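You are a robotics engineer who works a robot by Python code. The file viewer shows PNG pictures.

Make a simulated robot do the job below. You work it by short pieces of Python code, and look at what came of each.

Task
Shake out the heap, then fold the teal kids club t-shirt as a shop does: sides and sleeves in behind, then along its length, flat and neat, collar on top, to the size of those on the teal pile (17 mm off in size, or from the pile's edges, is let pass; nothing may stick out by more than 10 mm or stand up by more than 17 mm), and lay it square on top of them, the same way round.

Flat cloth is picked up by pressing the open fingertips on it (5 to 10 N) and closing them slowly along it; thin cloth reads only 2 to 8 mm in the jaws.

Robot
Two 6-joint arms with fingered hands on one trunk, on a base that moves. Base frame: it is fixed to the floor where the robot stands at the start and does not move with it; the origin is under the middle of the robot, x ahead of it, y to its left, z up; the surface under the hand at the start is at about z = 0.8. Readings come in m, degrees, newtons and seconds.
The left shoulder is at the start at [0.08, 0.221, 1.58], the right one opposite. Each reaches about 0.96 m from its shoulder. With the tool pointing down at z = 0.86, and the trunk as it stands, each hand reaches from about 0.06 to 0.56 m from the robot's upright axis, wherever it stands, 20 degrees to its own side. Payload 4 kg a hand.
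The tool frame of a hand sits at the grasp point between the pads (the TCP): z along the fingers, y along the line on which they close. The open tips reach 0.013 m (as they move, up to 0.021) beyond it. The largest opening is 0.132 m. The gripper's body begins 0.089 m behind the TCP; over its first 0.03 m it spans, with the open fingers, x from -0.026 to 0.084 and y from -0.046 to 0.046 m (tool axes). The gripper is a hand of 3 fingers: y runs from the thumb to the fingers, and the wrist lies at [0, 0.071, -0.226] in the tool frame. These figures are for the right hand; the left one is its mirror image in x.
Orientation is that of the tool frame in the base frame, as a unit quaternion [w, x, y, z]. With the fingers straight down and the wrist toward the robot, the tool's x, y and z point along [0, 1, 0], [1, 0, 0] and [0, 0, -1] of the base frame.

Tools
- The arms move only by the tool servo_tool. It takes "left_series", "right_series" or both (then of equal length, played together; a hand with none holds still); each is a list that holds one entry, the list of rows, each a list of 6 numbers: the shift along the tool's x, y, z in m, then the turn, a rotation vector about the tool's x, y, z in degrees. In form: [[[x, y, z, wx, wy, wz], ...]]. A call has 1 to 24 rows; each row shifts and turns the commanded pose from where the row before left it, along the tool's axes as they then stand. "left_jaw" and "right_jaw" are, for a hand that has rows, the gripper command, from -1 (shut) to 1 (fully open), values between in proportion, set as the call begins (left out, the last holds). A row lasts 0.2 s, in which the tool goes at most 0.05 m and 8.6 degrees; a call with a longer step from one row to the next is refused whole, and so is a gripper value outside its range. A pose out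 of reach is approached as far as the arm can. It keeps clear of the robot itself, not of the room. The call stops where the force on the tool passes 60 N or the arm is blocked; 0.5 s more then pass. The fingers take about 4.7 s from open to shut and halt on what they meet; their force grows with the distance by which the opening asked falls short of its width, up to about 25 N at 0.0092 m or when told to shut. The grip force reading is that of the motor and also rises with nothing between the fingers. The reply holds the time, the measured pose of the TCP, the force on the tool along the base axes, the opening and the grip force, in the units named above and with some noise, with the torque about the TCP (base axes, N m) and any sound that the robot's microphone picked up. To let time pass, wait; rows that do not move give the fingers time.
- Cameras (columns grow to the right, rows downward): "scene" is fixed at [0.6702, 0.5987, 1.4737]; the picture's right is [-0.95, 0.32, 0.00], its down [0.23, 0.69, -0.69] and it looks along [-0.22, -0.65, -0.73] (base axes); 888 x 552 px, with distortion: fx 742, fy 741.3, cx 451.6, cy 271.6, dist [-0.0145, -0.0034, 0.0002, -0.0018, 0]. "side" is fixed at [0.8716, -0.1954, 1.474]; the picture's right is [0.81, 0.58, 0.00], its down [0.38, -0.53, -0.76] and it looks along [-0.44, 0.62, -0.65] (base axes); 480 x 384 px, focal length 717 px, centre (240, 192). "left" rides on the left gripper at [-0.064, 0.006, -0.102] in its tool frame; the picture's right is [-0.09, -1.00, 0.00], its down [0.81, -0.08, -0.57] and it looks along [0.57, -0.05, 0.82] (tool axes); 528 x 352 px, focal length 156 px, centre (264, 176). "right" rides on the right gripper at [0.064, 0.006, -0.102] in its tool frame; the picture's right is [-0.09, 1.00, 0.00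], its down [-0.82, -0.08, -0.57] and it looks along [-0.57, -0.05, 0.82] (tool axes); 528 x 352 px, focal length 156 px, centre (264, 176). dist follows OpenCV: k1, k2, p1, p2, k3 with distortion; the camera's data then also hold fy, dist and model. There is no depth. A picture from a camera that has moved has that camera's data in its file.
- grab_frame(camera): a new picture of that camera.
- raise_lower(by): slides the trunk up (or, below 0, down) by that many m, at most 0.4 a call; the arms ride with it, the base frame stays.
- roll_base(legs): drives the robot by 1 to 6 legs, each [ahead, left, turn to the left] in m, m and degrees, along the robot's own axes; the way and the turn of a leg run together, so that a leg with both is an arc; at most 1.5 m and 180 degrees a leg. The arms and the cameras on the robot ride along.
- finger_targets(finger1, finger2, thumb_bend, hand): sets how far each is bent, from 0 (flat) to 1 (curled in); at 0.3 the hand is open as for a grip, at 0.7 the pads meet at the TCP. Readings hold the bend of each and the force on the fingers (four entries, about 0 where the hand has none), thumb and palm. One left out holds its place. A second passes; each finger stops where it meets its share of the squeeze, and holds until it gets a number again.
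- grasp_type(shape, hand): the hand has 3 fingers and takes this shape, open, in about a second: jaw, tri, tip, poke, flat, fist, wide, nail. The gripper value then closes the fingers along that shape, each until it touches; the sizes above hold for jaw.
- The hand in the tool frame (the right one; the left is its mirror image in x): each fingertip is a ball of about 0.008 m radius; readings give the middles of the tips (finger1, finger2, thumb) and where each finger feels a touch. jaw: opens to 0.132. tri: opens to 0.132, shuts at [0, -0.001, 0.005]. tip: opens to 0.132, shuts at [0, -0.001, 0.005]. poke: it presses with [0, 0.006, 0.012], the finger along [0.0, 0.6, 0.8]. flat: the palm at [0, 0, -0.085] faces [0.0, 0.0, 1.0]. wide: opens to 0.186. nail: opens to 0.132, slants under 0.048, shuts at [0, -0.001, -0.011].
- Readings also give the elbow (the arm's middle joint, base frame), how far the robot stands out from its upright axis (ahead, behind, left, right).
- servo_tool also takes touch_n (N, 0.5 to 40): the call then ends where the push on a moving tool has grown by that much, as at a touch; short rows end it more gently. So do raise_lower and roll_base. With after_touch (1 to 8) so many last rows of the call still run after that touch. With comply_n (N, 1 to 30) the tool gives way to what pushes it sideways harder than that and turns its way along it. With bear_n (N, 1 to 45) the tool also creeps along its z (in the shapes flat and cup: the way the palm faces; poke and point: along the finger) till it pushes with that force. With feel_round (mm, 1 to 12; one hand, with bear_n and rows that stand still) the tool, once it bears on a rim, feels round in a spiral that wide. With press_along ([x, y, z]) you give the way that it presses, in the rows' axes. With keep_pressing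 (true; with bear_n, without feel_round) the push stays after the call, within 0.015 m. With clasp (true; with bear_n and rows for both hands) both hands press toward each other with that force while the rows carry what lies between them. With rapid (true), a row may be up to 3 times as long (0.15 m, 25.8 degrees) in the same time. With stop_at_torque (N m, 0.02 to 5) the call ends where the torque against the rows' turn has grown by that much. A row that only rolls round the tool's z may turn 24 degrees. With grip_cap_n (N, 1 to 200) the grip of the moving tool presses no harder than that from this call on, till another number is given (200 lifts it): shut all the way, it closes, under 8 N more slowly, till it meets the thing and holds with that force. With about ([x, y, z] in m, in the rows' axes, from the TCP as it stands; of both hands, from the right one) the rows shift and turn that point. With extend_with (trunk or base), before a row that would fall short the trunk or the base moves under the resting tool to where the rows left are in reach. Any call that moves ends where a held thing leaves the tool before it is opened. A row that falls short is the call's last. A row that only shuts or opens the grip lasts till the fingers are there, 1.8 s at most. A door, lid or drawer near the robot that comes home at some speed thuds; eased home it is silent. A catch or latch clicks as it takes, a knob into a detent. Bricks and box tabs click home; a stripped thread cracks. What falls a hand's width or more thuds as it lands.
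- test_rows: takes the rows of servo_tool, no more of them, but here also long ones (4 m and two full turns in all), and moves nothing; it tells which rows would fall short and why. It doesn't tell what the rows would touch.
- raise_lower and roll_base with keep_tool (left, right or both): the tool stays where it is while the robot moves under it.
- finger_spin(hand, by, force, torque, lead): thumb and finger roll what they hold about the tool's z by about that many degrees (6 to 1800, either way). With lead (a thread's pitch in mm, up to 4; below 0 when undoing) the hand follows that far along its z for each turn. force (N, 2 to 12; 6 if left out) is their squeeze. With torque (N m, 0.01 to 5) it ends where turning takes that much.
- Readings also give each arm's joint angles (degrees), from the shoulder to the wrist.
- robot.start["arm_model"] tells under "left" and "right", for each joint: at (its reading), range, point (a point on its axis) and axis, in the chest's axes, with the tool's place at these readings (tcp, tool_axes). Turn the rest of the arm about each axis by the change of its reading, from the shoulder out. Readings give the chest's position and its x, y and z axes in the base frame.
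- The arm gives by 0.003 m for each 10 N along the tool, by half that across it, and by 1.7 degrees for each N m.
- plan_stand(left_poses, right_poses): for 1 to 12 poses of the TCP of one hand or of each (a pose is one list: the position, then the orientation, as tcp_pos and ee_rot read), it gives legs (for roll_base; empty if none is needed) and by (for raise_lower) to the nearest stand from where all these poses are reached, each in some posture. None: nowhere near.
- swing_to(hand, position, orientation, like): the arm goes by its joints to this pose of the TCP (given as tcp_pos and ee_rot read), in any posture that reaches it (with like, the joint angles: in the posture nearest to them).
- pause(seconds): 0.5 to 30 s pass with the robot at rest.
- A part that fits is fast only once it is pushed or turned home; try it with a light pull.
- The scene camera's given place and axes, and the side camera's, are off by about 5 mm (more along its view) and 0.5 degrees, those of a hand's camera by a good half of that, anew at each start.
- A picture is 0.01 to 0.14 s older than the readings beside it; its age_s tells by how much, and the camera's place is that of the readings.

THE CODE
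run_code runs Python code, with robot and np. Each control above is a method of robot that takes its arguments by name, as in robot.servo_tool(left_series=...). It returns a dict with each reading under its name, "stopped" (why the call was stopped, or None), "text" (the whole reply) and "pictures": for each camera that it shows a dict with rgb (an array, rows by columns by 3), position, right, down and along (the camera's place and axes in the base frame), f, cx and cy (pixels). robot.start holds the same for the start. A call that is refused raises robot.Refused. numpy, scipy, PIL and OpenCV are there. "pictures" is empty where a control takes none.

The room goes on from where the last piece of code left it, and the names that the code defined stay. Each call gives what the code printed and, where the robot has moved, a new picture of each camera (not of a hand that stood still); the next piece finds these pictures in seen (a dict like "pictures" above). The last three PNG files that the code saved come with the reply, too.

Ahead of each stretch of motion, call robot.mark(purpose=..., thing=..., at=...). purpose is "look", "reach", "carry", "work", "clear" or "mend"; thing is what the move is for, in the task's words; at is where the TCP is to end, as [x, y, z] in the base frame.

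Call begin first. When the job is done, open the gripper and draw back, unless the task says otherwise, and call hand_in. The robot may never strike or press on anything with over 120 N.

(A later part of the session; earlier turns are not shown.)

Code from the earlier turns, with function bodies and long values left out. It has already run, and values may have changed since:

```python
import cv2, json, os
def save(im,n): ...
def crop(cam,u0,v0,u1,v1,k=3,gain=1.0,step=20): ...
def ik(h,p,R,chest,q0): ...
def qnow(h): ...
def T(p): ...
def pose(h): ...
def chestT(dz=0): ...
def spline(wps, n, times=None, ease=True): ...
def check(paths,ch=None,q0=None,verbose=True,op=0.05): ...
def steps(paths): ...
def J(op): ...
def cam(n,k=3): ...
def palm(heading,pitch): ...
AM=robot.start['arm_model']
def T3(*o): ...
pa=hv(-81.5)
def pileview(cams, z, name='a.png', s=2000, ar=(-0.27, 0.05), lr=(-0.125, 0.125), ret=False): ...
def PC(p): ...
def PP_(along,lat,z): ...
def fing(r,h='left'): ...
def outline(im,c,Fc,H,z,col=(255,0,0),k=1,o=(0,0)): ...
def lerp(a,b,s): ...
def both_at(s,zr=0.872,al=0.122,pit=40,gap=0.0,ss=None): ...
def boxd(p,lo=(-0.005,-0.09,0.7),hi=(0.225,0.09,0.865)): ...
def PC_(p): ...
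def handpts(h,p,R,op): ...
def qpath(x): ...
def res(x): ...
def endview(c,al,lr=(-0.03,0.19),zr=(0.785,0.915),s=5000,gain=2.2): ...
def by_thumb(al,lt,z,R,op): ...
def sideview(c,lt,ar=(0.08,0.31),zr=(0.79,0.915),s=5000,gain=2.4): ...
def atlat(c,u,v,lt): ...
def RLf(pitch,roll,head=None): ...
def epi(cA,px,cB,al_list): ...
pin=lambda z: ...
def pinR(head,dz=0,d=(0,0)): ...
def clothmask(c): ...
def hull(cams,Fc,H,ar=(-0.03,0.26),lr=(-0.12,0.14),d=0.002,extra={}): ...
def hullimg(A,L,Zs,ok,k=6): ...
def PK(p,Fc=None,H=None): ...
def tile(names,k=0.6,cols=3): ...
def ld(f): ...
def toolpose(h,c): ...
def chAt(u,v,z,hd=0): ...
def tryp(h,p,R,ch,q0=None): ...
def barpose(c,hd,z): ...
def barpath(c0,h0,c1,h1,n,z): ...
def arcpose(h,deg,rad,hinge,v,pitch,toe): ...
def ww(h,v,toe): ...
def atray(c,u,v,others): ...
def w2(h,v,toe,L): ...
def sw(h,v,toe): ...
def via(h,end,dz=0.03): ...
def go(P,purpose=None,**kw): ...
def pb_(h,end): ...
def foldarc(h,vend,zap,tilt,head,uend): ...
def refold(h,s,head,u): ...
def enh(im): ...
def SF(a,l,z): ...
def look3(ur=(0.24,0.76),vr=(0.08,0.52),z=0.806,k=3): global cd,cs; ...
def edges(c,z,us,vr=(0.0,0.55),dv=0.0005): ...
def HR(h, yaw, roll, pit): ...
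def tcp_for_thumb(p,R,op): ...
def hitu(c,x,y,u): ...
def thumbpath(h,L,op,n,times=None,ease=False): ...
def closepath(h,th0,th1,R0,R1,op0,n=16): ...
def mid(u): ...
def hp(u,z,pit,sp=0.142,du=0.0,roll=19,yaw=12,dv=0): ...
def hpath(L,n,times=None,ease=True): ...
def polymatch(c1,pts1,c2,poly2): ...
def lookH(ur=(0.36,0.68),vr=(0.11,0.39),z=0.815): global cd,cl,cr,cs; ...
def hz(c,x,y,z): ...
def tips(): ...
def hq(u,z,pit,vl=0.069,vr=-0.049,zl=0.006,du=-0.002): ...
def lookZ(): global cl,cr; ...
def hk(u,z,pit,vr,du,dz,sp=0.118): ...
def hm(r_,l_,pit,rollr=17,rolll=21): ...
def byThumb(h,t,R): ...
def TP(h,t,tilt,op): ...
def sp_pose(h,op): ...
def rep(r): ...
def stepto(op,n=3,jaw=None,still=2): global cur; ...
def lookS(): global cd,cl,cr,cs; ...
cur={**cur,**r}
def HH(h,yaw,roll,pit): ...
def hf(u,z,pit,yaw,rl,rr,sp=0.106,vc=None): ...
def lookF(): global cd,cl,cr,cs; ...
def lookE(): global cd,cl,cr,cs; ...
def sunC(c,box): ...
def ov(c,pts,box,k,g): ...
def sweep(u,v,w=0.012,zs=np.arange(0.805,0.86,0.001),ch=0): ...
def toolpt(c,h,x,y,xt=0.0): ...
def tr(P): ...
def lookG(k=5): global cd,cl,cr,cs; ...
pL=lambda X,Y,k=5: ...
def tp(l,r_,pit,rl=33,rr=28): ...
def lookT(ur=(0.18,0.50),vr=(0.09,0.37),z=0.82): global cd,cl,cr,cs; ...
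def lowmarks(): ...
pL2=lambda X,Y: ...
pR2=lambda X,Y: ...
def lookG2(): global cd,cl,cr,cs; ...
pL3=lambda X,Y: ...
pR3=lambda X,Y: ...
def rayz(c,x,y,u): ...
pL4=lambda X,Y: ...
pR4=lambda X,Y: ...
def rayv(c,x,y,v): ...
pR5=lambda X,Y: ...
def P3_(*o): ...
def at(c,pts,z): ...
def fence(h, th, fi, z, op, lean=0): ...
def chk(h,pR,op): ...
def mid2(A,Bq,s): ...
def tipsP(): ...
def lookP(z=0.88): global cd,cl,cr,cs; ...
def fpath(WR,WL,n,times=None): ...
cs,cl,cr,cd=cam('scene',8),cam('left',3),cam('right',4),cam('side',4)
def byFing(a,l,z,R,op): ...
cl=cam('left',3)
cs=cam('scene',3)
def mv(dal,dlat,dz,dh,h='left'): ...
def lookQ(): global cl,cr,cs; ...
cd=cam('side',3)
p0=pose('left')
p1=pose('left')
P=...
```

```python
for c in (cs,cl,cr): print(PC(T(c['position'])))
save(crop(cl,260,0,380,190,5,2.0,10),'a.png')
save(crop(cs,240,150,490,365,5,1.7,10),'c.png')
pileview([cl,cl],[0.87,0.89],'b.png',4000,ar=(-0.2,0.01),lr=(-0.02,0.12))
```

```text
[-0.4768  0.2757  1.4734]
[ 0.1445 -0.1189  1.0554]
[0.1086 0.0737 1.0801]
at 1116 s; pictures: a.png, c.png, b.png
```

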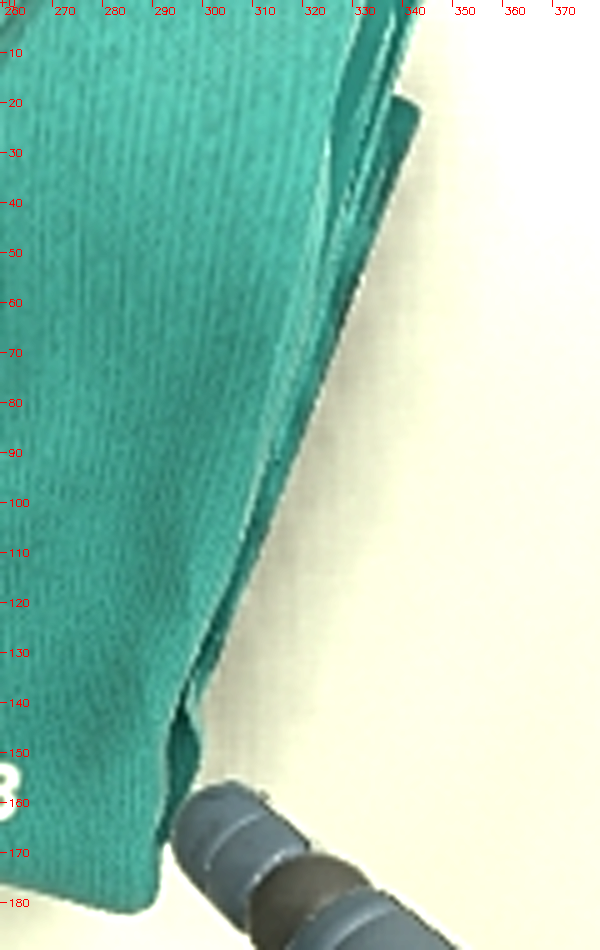

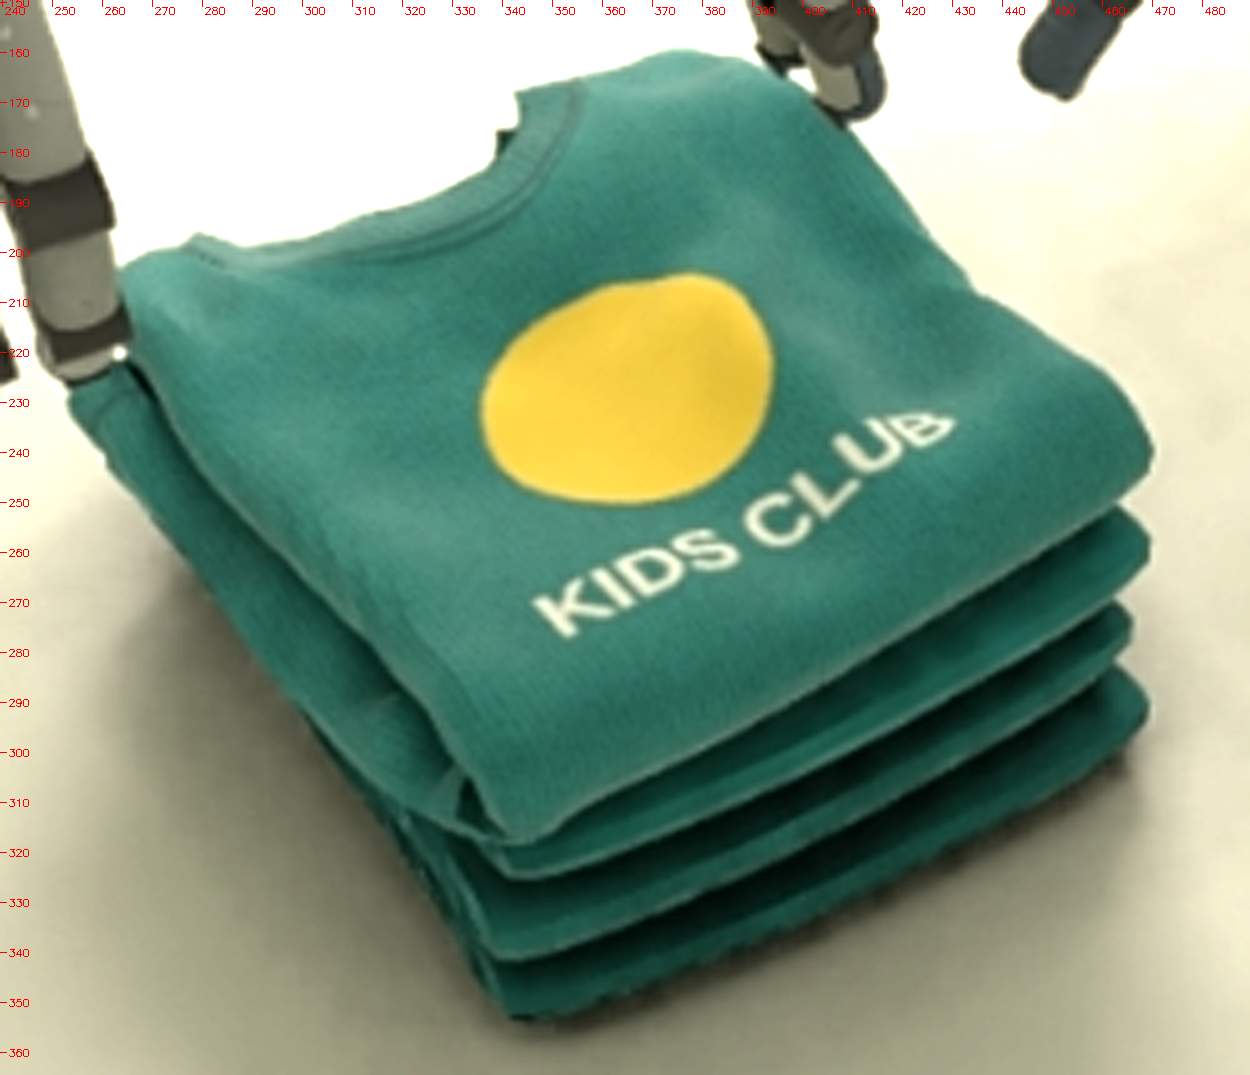

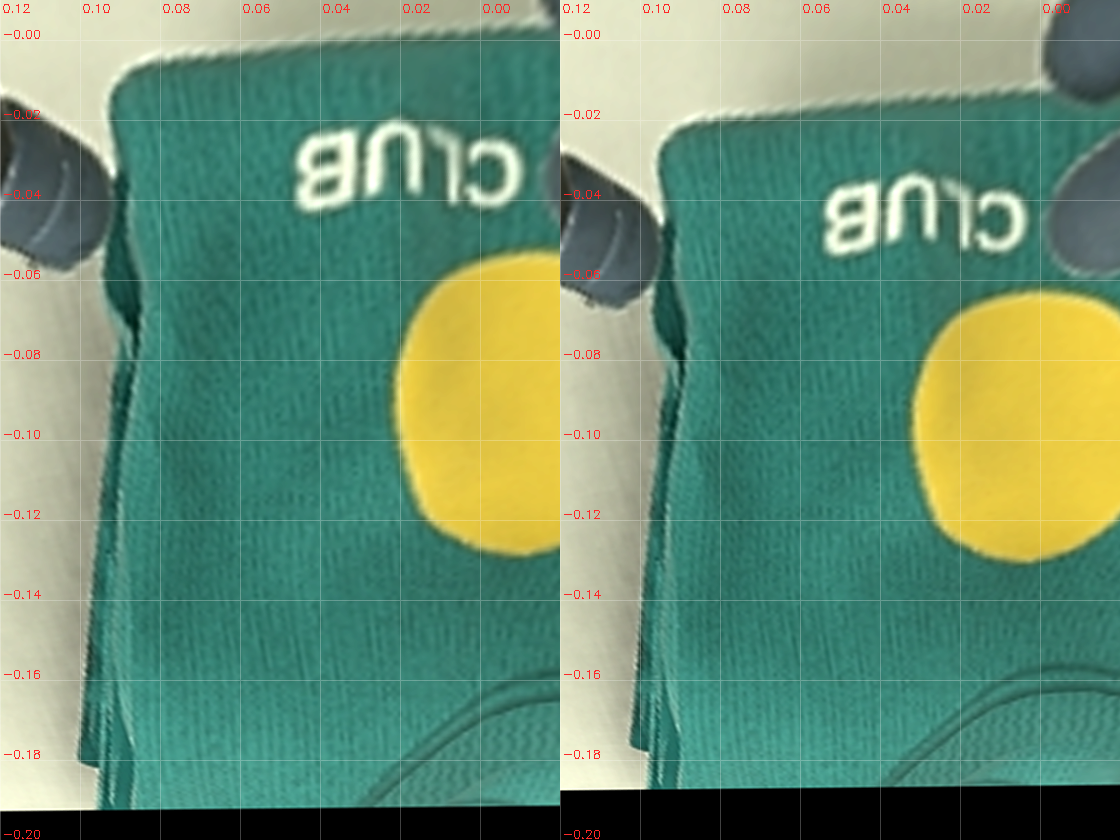

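```python
print([ (j['range']) for j in AM['right']['joints']] if 'joints' in AM['right'] else AM['right'])
hdC=np.degrees(np.arctan2(-pa[1],-pa[0])); print(hdC)
def thP(a,l,z,pitch,op,hd=None,roll=0):
    R=palm(hdC if hd is None else hd,pitch)
    return (tcp_for_thumb(PP_(a,l,z),R,op),R)
W=[pose('right'),thP(0.24,0.09,0.95,68,0.04),thP(0.30,0.055,0.885,45,0.04),thP(0.31,0.045,0.842,35,0.04)]
P={'right':spline(W,14)}
steps(P); check(P); print(tr(P))
p,R=P['right'][-1]; print(chk('right',(p,R),0.04), PC(p+R@np.array([0.064,0.006,-0.102])), PC(p+R@np.array([0,-0.06,-0.06])))
```

```text
{'at': [-24.27, 41.68, 0.0, 37.9, 17.02, -115.84, 26.7], 'range': [[-107.0, 107.0], [-66.0, 124.0], [0.0, 0.0], [2.0, 147.0], [-164.0, 164.0], [-115.0, 115.0], [-172.0, 172.0]], 'point': [[0.074, -0.222, 0.1039], [0.0744, -0.222, 0.0002], [0.1429, -0.1912, -0.0835], [0.3285, -0.1076, -0.2536], [0.4205, -0.0662, -0.3104], [0.6292, 0.0279, -0.3517], [0.5845, 0.0279, -0.4055]], 'axis': [[0.0035, 0.0007, -1.0], [0.411, -0.9116, 0.0008], [0.0, 0.0, 0.0], [0.411, -0.9116, 0.0008], [0.8972, 0.4043, -0.1775], [0.3458, -0.8933, -0.2872], [-0.6382, 0.0005, -0.7699]], 'slides': [False, False, False, False, False, False, False], 'tcp': [0.5598, 0.028, -0.5777], 'tool_axes': [[0.0002, 1.0, 0.0005], [1.0, -0.0002, 0.0059], [0.0059, 0.0005, -1.0]]}
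93.77064970074863
right 14 max step 0.023 5.36
right maxerr 0.0000 at 2 qmin [ -28.   12.   50.  -33. -104. -110.] qmax [ 12.  35.  78.  15. -73. -62.] maxdq 6.7 end [  12.   17.   51.   15.  -73. -110.]
arm gap [0.012 0.    1.    1.   ]
[]
[[0.31, 0.045, 0.842], [0.2765, 0.033, 0.8881], [0.2765, 0.057, 0.8881], [0.3786, 0.045, 0.9254]] [ 0.3768 -0.019   0.9315] [0.3802 0.045  0.8533]
at 1116 s; pictures: scene, side
```

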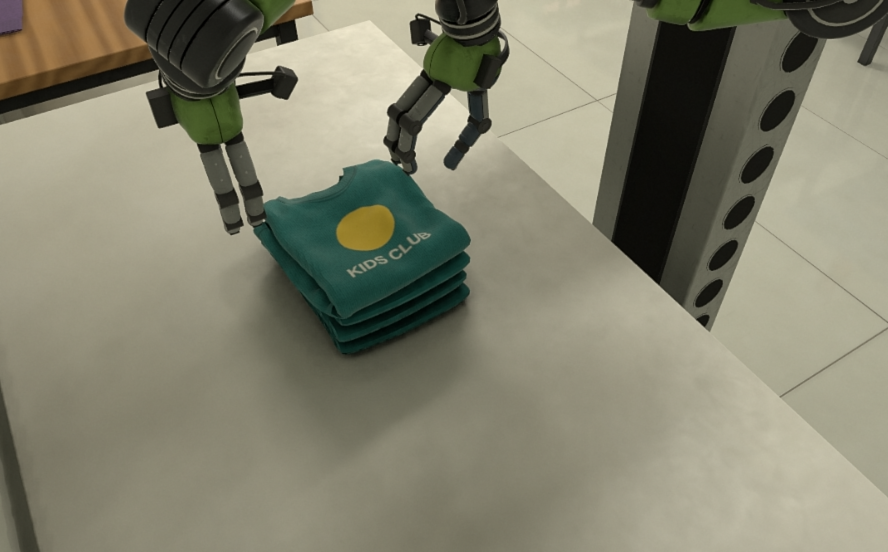

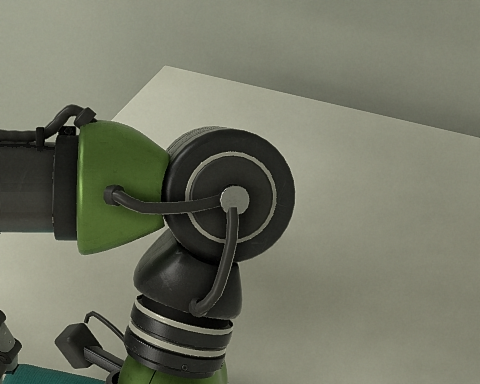

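```python
W=[pose('right'),thP(0.24,0.09,0.95,66,0.04),thP(0.295,0.055,0.885,40,0.04),thP(0.295,0.05,0.838,25,0.04)]
P={'right':spline(W,14)}
r=go(P,'reach',right_jaw=J(0.04))
tipsP()
cr=cam('right',5); cs=cam('scene',3)
print(PC(T(cr['position'])))
save(cv2.resize(np.clip(255*(cr['rgb']/255.*2.0)**0.8,0,255).astype(np.uint8),None,fx=2.5,fy=2.5,interpolation=cv2.INTER_CUBIC),'a.png')
save(endview(cr,0.185,lr=(-0.13,0.13),zr=(0.80,0.93),s=5500,gain=2.8),'b.png')
```

```text
right 14 max step 0.0251 6.31
right maxerr 0.0000 at 2 qmin [ -28.   12.   33.  -32. -104. -119.] qmax [ 14.  34.  78.  26. -68. -62.] maxdq 11.0 end [  14.   25.   33.   26.  -68. -119.]
arm gap [0.013 0.    1.    1.   ]
t 1119.9 stopped None
  left uvz [ 0.4606 -0.134   0.9616] {'ft_force': [0.3, -0.2, -0.1], 'opening': 0.0522, 'grasp_force': 0.1, 'joint angles': [-35.4, -9.0, 0.0, 107.3, 10.1, -109.6, 42.7]}
  right uvz [ 0.6042 -0.3276  0.8648] {'ft_force': [2.2, 0.5, 1.1], 'opening': 0.0389, 'grasp_force': 0.0, 'joint angles': [14.1, 23.0, 0.0, 36.6, 25.6, -69.3, -118.1]}
  err right [-0.0003  0.0012 -0.0012] 0.4
left [[0.0933, -0.0478, 0.9721], [0.0699, -0.0483, 0.9712], [0.0836, -0.1123, 0.9429]] [0.0, 0.0, 0.0, 0.1, 0.1, 0.0]
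right [[0.2689, 0.0377, 0.8883], [0.2688, 0.0616, 0.8881], [0.2938, 0.0496, 0.8365]] [0.0, 0.1, 0.1, 0.0, 0.0, 0.0]
[ 0.372  -0.0108  0.9157]
at 1120 s; pictures: scene, right, side, a.png, b.png
```

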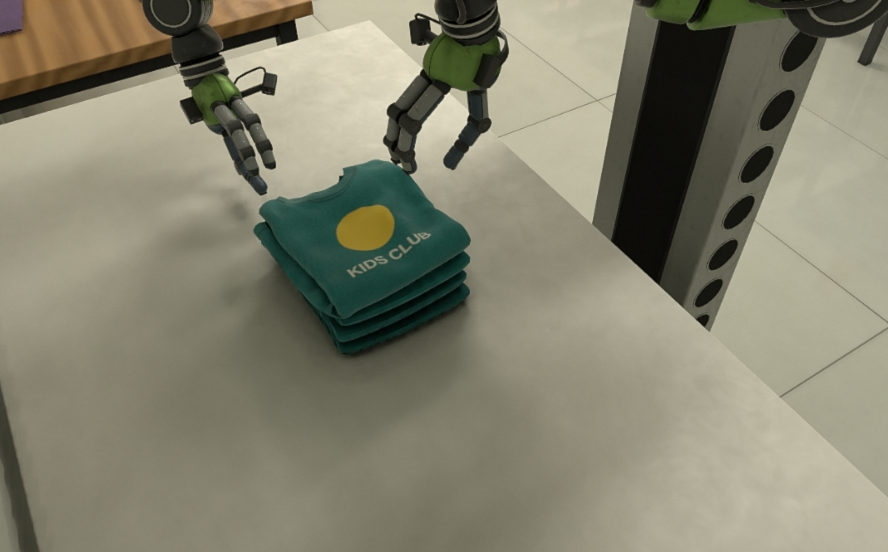

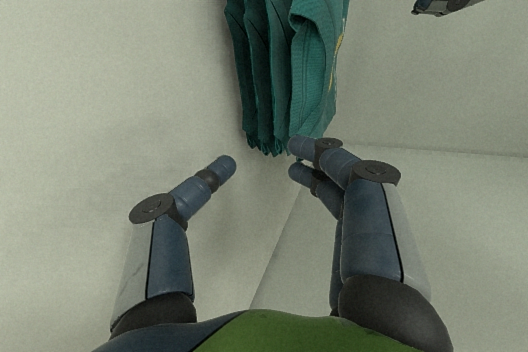

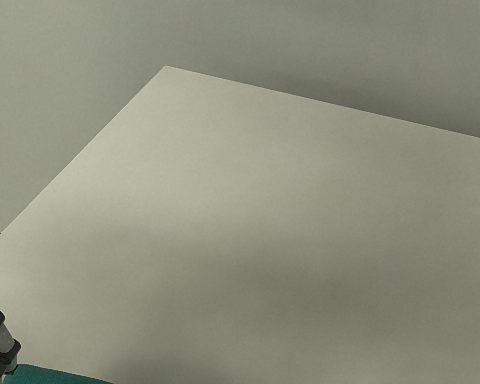

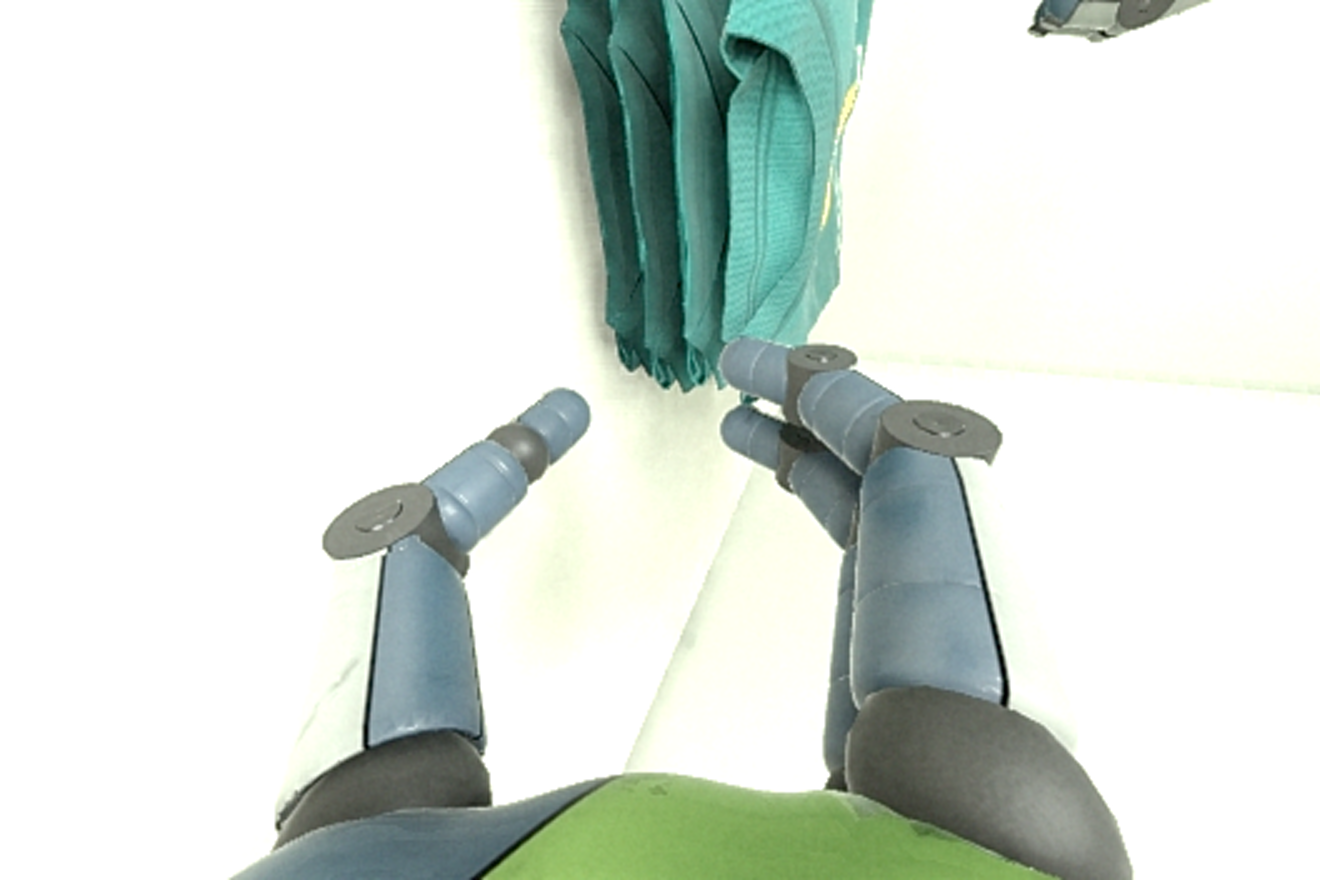

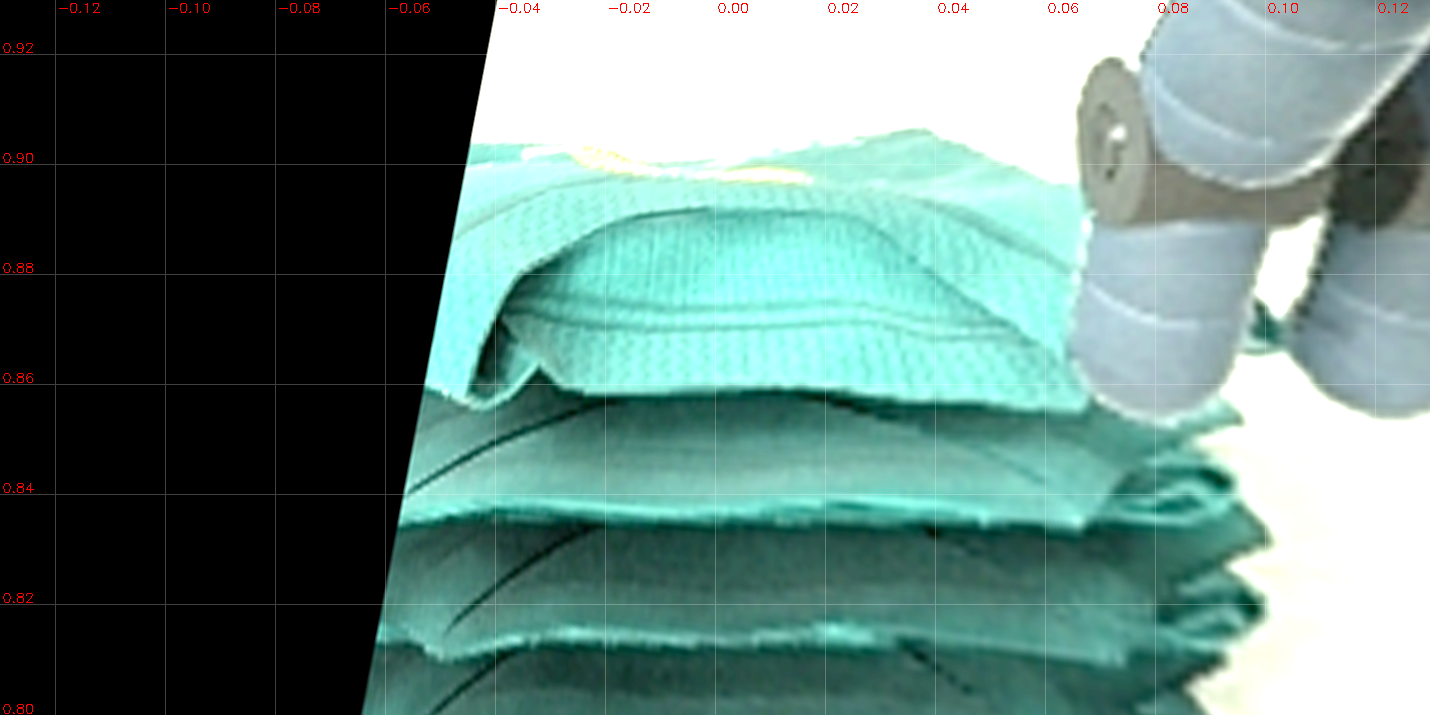

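```python
ch=chestT()
for dz in (0,-0.06,-0.12):
  for hd in (130,150,170,184):
    out=[]
    for pit in (40,50,60,70):
        p,R=thP(0.165,0.115,0.876,pit,0.07,hd)
        q0=qnow('right').copy(); q0[-1]=-140
        q,e=ik('right',p,R,chestT(dz),q0)
        out.append('%d:%.3f %s'%(pit,e,np.round(q).astype(int).tolist()))
    print(dz,hd,' | '.join(out))
```

```text
0 130 40:0.005 [-11, 46, 12, 10, -62, -123] | 50:0.000 [-15, 35, 36, 0, -71, -115] | 60:0.000 [-19, 29, 47, -10, -73, -108] | 70:0.000 [-24, 26, 52, -20, -73, -101]
0 150 40:0.020 [-13, 47, 12, 7, -63, -138] | 50:0.000 [-16, 43, 21, 0, -64, -133] | 60:0.000 [-19, 30, 45, -8, -69, -127] | 70:0.000 [-23, 24, 55, -17, -68, -121]
0 170 40:0.030 [-16, 48, 12, 4, -63, -154] | 50:0.005 [-18, 47, 12, 0, -58, -151] | 60:0.000 [-20, 31, 43, -6, -66, -148] | 70:0.000 [-22, 22, 57, -12, -63, -143]
0 184 40:0.035 [-18, 48, 12, 2, -63, -166] | 50:0.008 [-19, 48, 12, 0, -58, -164] | 60:0.000 [-20, 31, 43, -3, -65, -162] | 70:0.000 [-22, 22, 58, -7, -61, -159]
-0.06 130 40:0.000 [-11, 35, 44, 9, -84, -120] | 50:0.000 [-15, 29, 56, 0, -85, -115] | 60:0.000 [-19, 26, 63, -9, -85, -110] | 70:0.000 [-24, 23, 66, -19, -84, -105]
-0.06 150 40:0.000 [-13, 46, 24, 7, -77, -138] | 50:0.000 [-16, 33, 49, 0, -82, -133] | 60:0.000 [-19, 27, 61, -8, -81, -129] | 70:0.000 [-23, 21, 69, -16, -79, -125]
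-0.06 170 40:0.009 [-16, 52, 12, 4, -71, -155] | 50:0.000 [-18, 37, 43, 0, -80, -152] | 60:0.000 [-20, 27, 60, -5, -79, -149] | 70:0.000 [-22, 20, 71, -11, -74, -146]
-0.06 184 40:0.013 [-18, 52, 12, 2, -71, -166] | 50:0.000 [-19, 38, 40, 0, -79, -164] | 60:0.000 [-20, 28, 60, -3, -78, -163] | 70:0.000 [-22, 20, 72, -6, -72, -161]
-0.12 130 40:0.000 [-11, 32, 59, 9, -96, -118] | 50:0.000 [-15, 28, 68, 0, -96, -115] | 60:0.000 [-19, 25, 73, -9, -95, -111] | 70:0.000 [-24, 23, 77, -19, -94, -108]
-0.12 150 40:0.000 [-13, 38, 48, 7, -94, -136] | 50:0.000 [-16, 31, 62, 0, -94, -133] | 60:0.000 [-19, 26, 72, -8, -92, -131] | 70:0.000 [-23, 21, 79, -16, -88, -127]
-0.12 170 40:0.000 [-16, 44, 37, 4, -90, -154] | 50:0.000 [-18, 34, 58, 0, -92, -152] | 60:0.000 [-20, 27, 71, -5, -89, -150] | 70:0.000 [-22, 20, 81, -11, -84, -148]
-0.12 184 40:0.000 [-18, 48, 30, 2, -88, -166] | 50:0.000 [-19, 35, 56, 0, -91, -164] | 60:0.000 [-20, 27, 71, -3, -88, -163] | 70:0.000 [-22, 20, 82, -6, -82, -162]
at 1120 s; pictures: none, as the robot has not moved
```

```python
OPT=0.05
W=[pose('right'),thP(0.29,0.10,0.868,42,OPT,112),thP(0.235,0.145,0.880,55,OPT,148),thP(0.163,0.128,0.874,57,OPT,174)]
P={'right':spline(W,16)}
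steps(P); check(P); print(tr(P))
for pr in P['right'][::2]: print(chk('right',pr,OPT))
```

```text
right 16 max step 0.0129 7.5
right maxerr 0.0041 at 12 qmin [ -19.   25.   12.   -4.  -73. -152.] qmax [  12.   47.   39.   23.  -52. -117.] maxdq 7.2 end [ -19.   47.   12.   -4.  -52. -152.]
arm gap [ 0.081 15.     1.     1.   ]
[]
[[0.2962, 0.0582, 0.8389], [0.2649, 0.0446, 0.8978], [0.2639, 0.0686, 0.8979], [0.3727, 0.0608, 0.9171]]
[[0.2953, 0.077, 0.8534], [0.26, 0.0588, 0.9087], [0.2564, 0.0826, 0.909], [0.363, 0.0862, 0.9388]]
[[0.291, 0.0974, 0.8668], [0.2519, 0.0728, 0.9169], [0.2449, 0.0958, 0.9169], [0.3452, 0.1135, 0.9605]]
[[0.2778, 0.1179, 0.873], [0.2415, 0.0827, 0.9185], [0.2297, 0.1036, 0.9189], [0.32, 0.1401, 0.9714]]
[[0.2556, 0.1367, 0.8777], [0.2261, 0.0911, 0.9187], [0.2095, 0.1084, 0.9191], [0.2845, 0.1623, 0.9801]]
[[0.229, 0.1457, 0.88], [0.2088, 0.0926, 0.9174], [0.1887, 0.1057, 0.9174], [0.2462, 0.172, 0.9848]]
[[0.2002, 0.1418, 0.8782], [0.1904, 0.0852, 0.9148], [0.1681, 0.0941, 0.9148], [0.2115, 0.1694, 0.9835]]
[[0.1747, 0.1329, 0.8755], [0.1732, 0.0751, 0.9114], [0.1499, 0.0807, 0.9114], [0.1815, 0.1608, 0.9811]]
at 1120 s; pictures: scene, side
```

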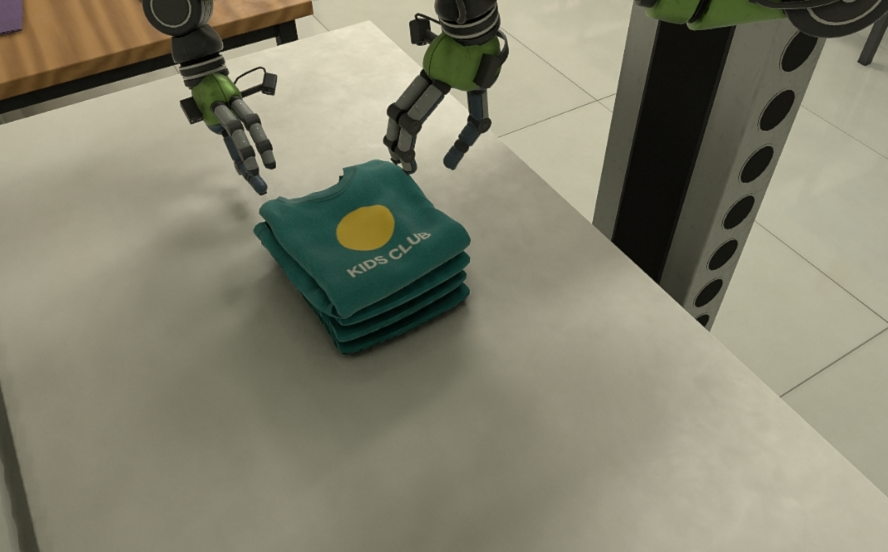

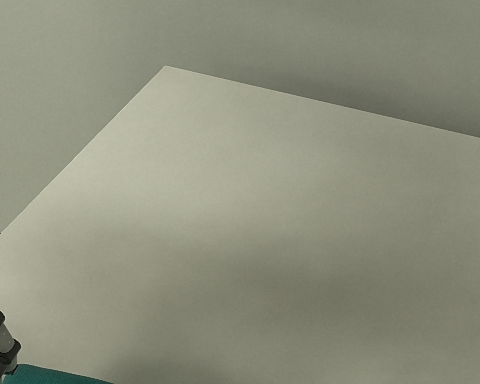

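```python
print(chestT()[0] if isinstance(chestT(),tuple) else chestT())
for dz in (0,-0.045,-0.08):
  for hd in (4,-15):
    out=[]
    for pit in (40,50,57):
        p,R=thP(0.165,-0.125,0.876,pit,0.05,hd)
        q,e=ik('left',p,R,chestT(dz),qnow('left'))
        out.append('%d:%.3f %s'%(pit,e,np.round(q).astype(int).tolist()))
    print(dz,hd,' | '.join(out))
  out=[]
  for pit in (45,50,57):
        p,R=thP(0.163,0.128,0.874,pit,0.05,174)
        q0=qnow('right').copy(); q0[-1]=-140
        q,e=ik('right',p,R,chestT(dz),q0)
        out.append('%d:%.3f %s'%(pit,e,np.round(q).astype(int).tolist()))
  print('R',dz,' | '.join(out))
```

```text
[ 0.08818269 -0.17560098  1.5613    ]
0 4 40:0.000 [-61, -9, 92, -9, -78, 66] | 50:0.000 [-55, -7, 92, 0, -85, 58] | 57:0.000 [-51, -4, 91, 6, -91, 54]
0 -15 40:0.000 [-57, -13, 96, -7, -75, 43] | 50:0.000 [-52, -9, 94, 0, -85, 37] | 57:0.000 [-49, -6, 92, 4, -92, 33]
R 0 45:0.033 [-17, 48, 12, 1, -58, -156] | 50:0.020 [-18, 47, 12, -1, -55, -155] | 57:0.003 [-19, 47, 12, -4, -52, -152]
-0.045 4 40:0.000 [-61, -10, 100, -9, -86, 65] | 50:0.000 [-55, -8, 100, 0, -93, 58] | 57:0.000 [-51, -5, 99, 6, -98, 55]
-0.045 -15 40:0.000 [-57, -15, 104, -7, -82, 42] | 50:0.000 [-52, -10, 103, 0, -93, 37] | 57:0.000 [-49, -6, 100, 4, -100, 34]
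R -0.045 45:0.016 [-17, 51, 12, 2, -64, -157] | 50:0.003 [-17, 51, 12, 0, -62, -156] | 57:0.000 [-19, 37, 40, -3, -71, -154]
-0.08 4 40:0.000 [-61, -11, 107, -9, -92, 64] | 50:0.000 [-55, -8, 106, 0, -99, 58] | 57:0.000 [-51, -5, 105, 6, -104, 55]
-0.08 -15 40:0.000 [-57, -15, 110, -7, -88, 41] | 50:0.000 [-52, -10, 109, 0, -99, 37] | 57:0.000 [-49, -6, 106, 4, -106, 34]
R -0.08 45:0.004 [-17, 53, 12, 2, -69, -157] | 50:0.000 [-17, 42, 34, 0, -77, -156] | 57:0.000 [-19, 34, 51, -3, -79, -154]
at 1120 s; pictures: none, as the robot has not moved
```

```python
WR=[pose('right'),thP(0.285,0.10,0.905,42,OPT,112),thP(0.23,0.135,0.935,54,OPT,148),thP(0.163,0.128,0.935,56,OPT,174)]
WL=[pose('left'),thP(0.163,-0.130,0.937,54,OPT,8)]
P={'right':spline(WR,16),'left':spline(WL,16)}
steps(P); Q=check(P); t=tr(P); print(t)
if not t:
    r=go(P,'reach',right_jaw=J(OPT),left_jaw=J(OPT))
    tipsP(); print(chestT())
```

```text
right 16 max step 0.017 7.47
left 16 max step 0.0069 0.95
right maxerr 0.0000 at 9 qmin [ -19.   24.   39.   -3.  -82. -154.] qmax [  12.   36.   52.   23.  -71. -115.] maxdq 4.3 end [ -19.   36.   43.   -3.  -74. -154.]
left maxerr 0.0000 at 0 qmin [ -53.   -9.  103.    4. -109.   43.] qmax [-36.  -6. 107.  10. -98.  61.] maxdq 1.6 end [-53.  -6. 103.   4. -98.  61.]
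arm gap [ 0.027 15.     1.     0.   ]
[]
right 16 max step 0.017 7.47
left 16 max step 0.0069 0.95
right maxerr 0.0000 at 9 qmin [ -19.   24.   39.   -3.  -82. -154.] qmax [  12.   36.   52.   23.  -71. -115.] maxdq 4.3 end [ -19.   36.   43.   -3.  -74. -154.]
left maxerr 0.0000 at 0 qmin [ -53.   -9.  103.    4. -109.   43.] qmax [-36.  -6. 107.  10. -98.  61.] maxdq 1.6 end [-53.  -6. 103.   4. -98.  61.]
arm gap [ 0.027 15.     1.     0.   ]
t 1124.4 stopped None
  left uvz [ 0.4412 -0.2132  0.9607] {'ft_force': [0.6, 0.2, -0.3], 'opening': 0.0493, 'grasp_force': 0.0, 'joint angles': [-54.1, -7.1, 0.0, 103.5, 3.3, -97.9, 61.5]}
  right uvz [ 0.6479 -0.1975  0.9587] {'ft_force': [-0.4, 0.2, 1.6], 'opening': 0.0486, 'grasp_force': 0.1, 'joint angles': [-18.5, 34.4, 0.0, 47.3, -2.4, -76.0, -154.5]}
  err right [-0.0006  0.0003  0.0014] 0.4
  err left [-0.0005  0.0009  0.0005] 0.6
left [[0.1703, -0.0752, 0.9769], [0.1458, -0.0779, 0.9757], [0.1615, -0.1304, 0.9374]] [0.0, 0.1, 0.0, 0.0, 0.0, 0.0]
right [[0.1646, 0.0697, 0.973], [0.1412, 0.074, 0.9728], [0.1621, 0.1282, 0.9361]] [0.0, 0.0, 0.0, 0.0, 0.0, 0.1]
(array([ 0.08847062, -0.17474244,  1.5613    ]), array([[ 0.99994479, -0.01164998,  0.00215824],
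       [ 0.01164998,  0.99994479,  0.00004493],
       [-0.0022    , -0.0001    ,  1.        ]]))
at 1124 s; pictures: scene, right, left, side
```

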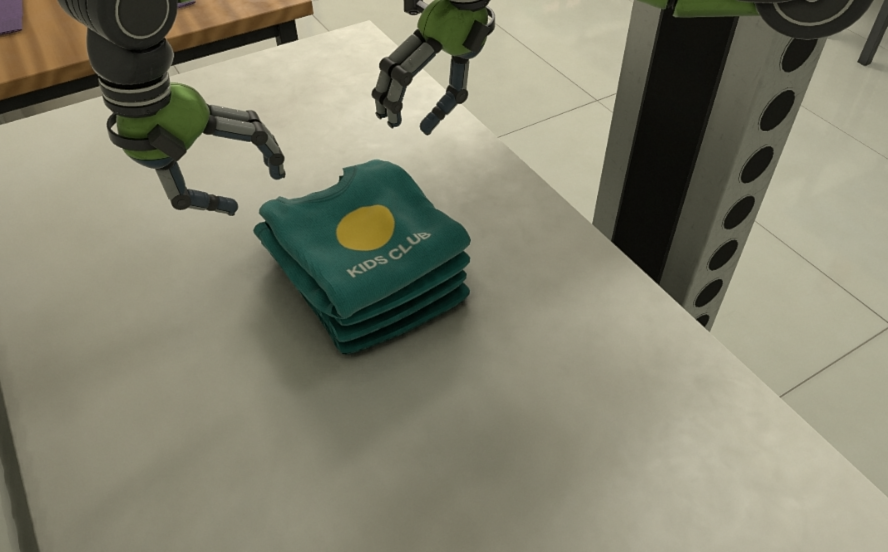

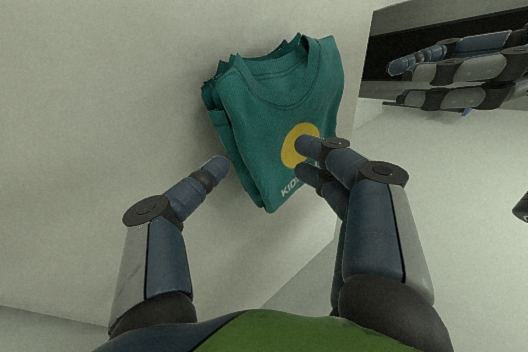

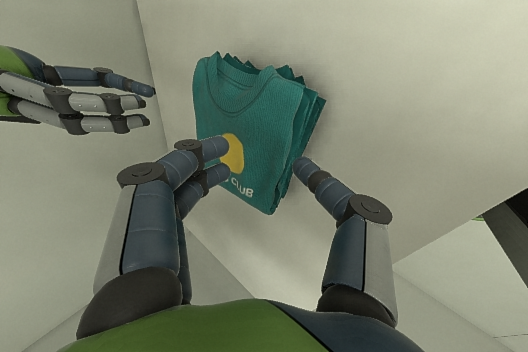

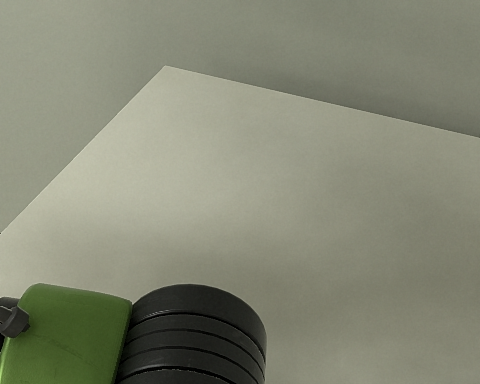

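```python
cs,cl,cr=cam('scene',4),cam('left',6),cam('right',6)
S0=(cs,cl,cr)
for c in S0: print(PC(T(c['position'])))
save(np.hstack([crop(cr,190,20,360,225,4,2.2,10),crop(cl,180,35,350,240,4,2.2,10)]),'a.png')
pileview([cs,cl,cr],[0.885]*3,'b.png',1900,ar=(-0.26,0.04),lr=(-0.13,0.13))
```

```text
[-0.4768  0.2757  1.4734]
[ 0.2253 -0.159   1.0447]
[0.226  0.1401 1.0471]
at 1124 s; pictures: a.png, b.png
```

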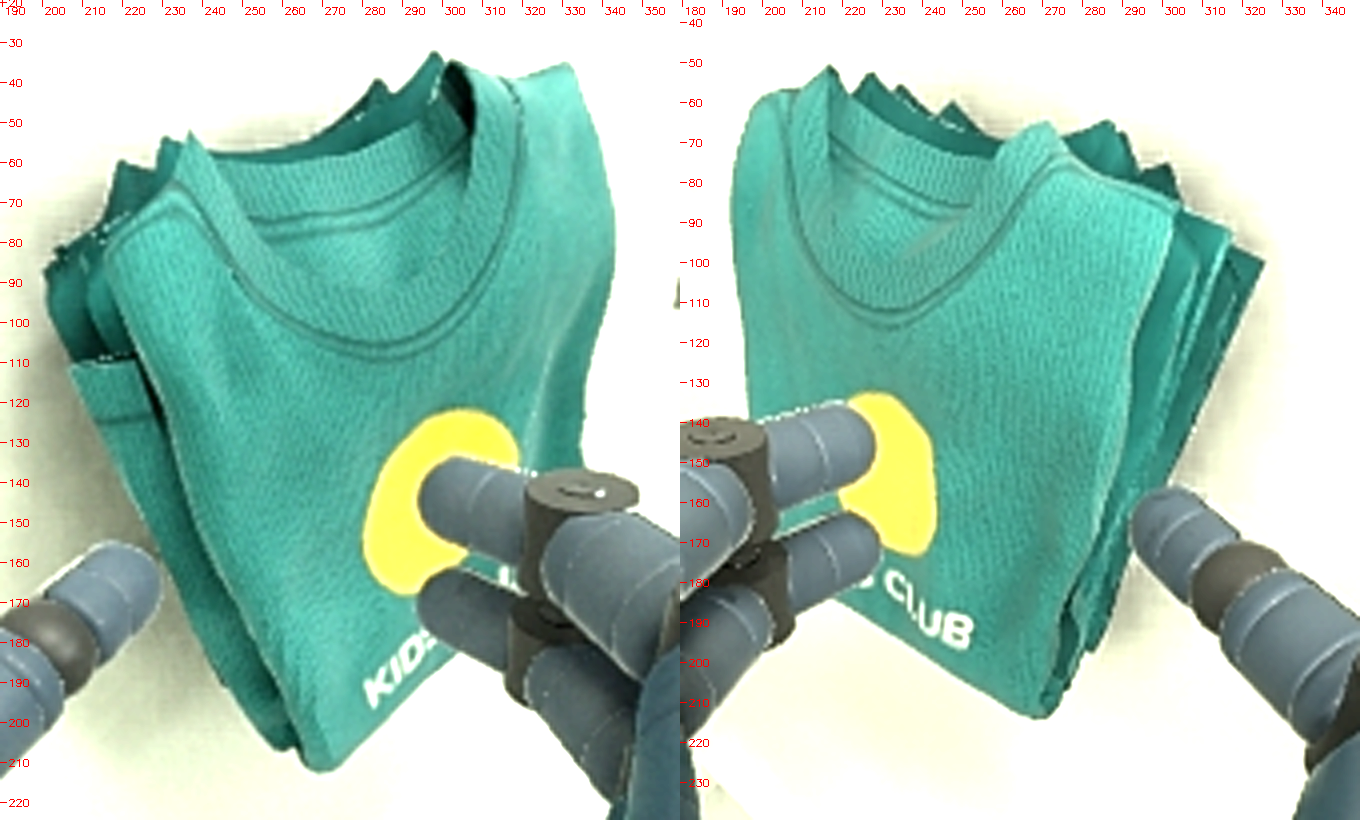

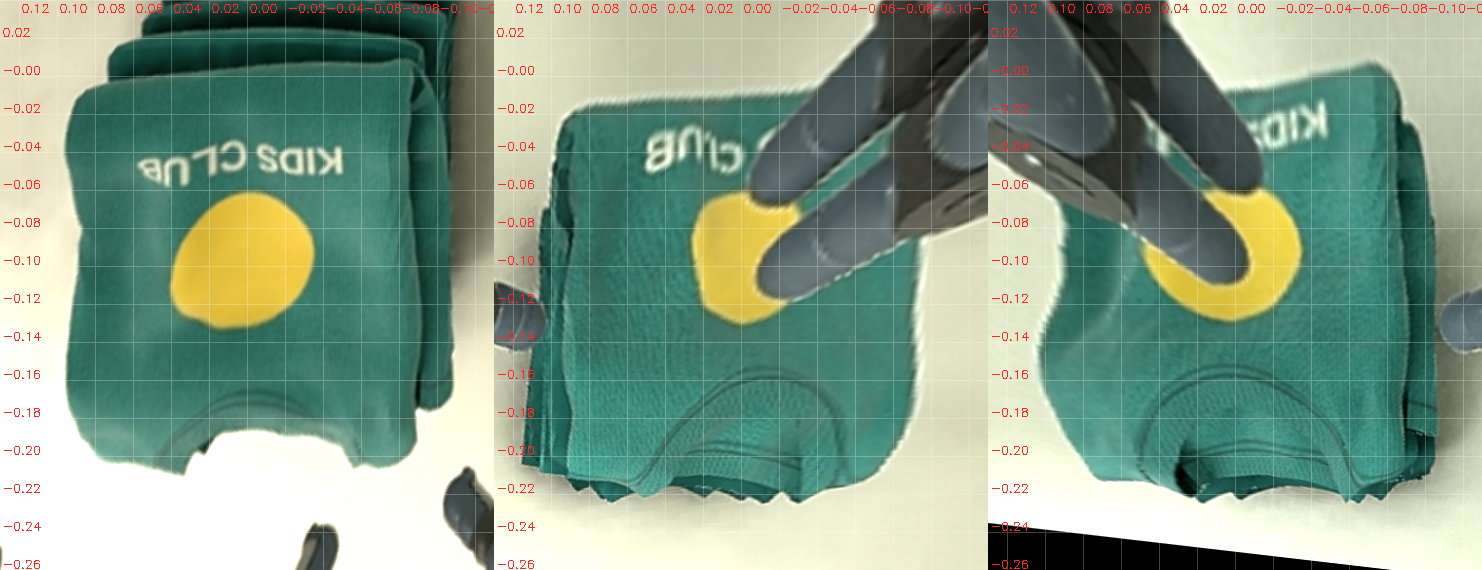

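```python
save(np.hstack([crop(cl,255,55,335,220,7,2.4,10),crop(cr,195,55,285,220,7,2.4,10)]),'a.png')
save(crop(cs,240,150,490,365,5,1.7,10),'c.png')
print('far hem corner',P3_((cs,253.5,229),(cr,207,111)))
print('far neck tip',P3_((cs,279,196),(cr,236.5,52),(cl,216,51)))
print('near neck tip',P3_((cs,343,168),(cr,302,35),(cl,270,65)))
print('near shoulder',P3_((cr,330,36),(cl,302,87)))
print('front neck stitch',P3_((cr,285,108),(cl,231,116)))
```

```text
far hem corner (array([0.186 , 0.102 , 0.8697]), [0.4, 0.4])
far neck tip (array([0.2241, 0.0503, 0.8693]), [0.2, 0.4, 0.2])
near neck tip (array([ 0.2214, -0.0394,  0.8716]), [1.9, 2.2, 1.1])
near shoulder (array([ 0.2095, -0.0845,  0.8729]), [1.3, 1.6])
front neck stitch (array([0.1538, 0.009 , 0.8796]), [1.0, 0.9])
at 1124 s; pictures: a.png, c.png
```

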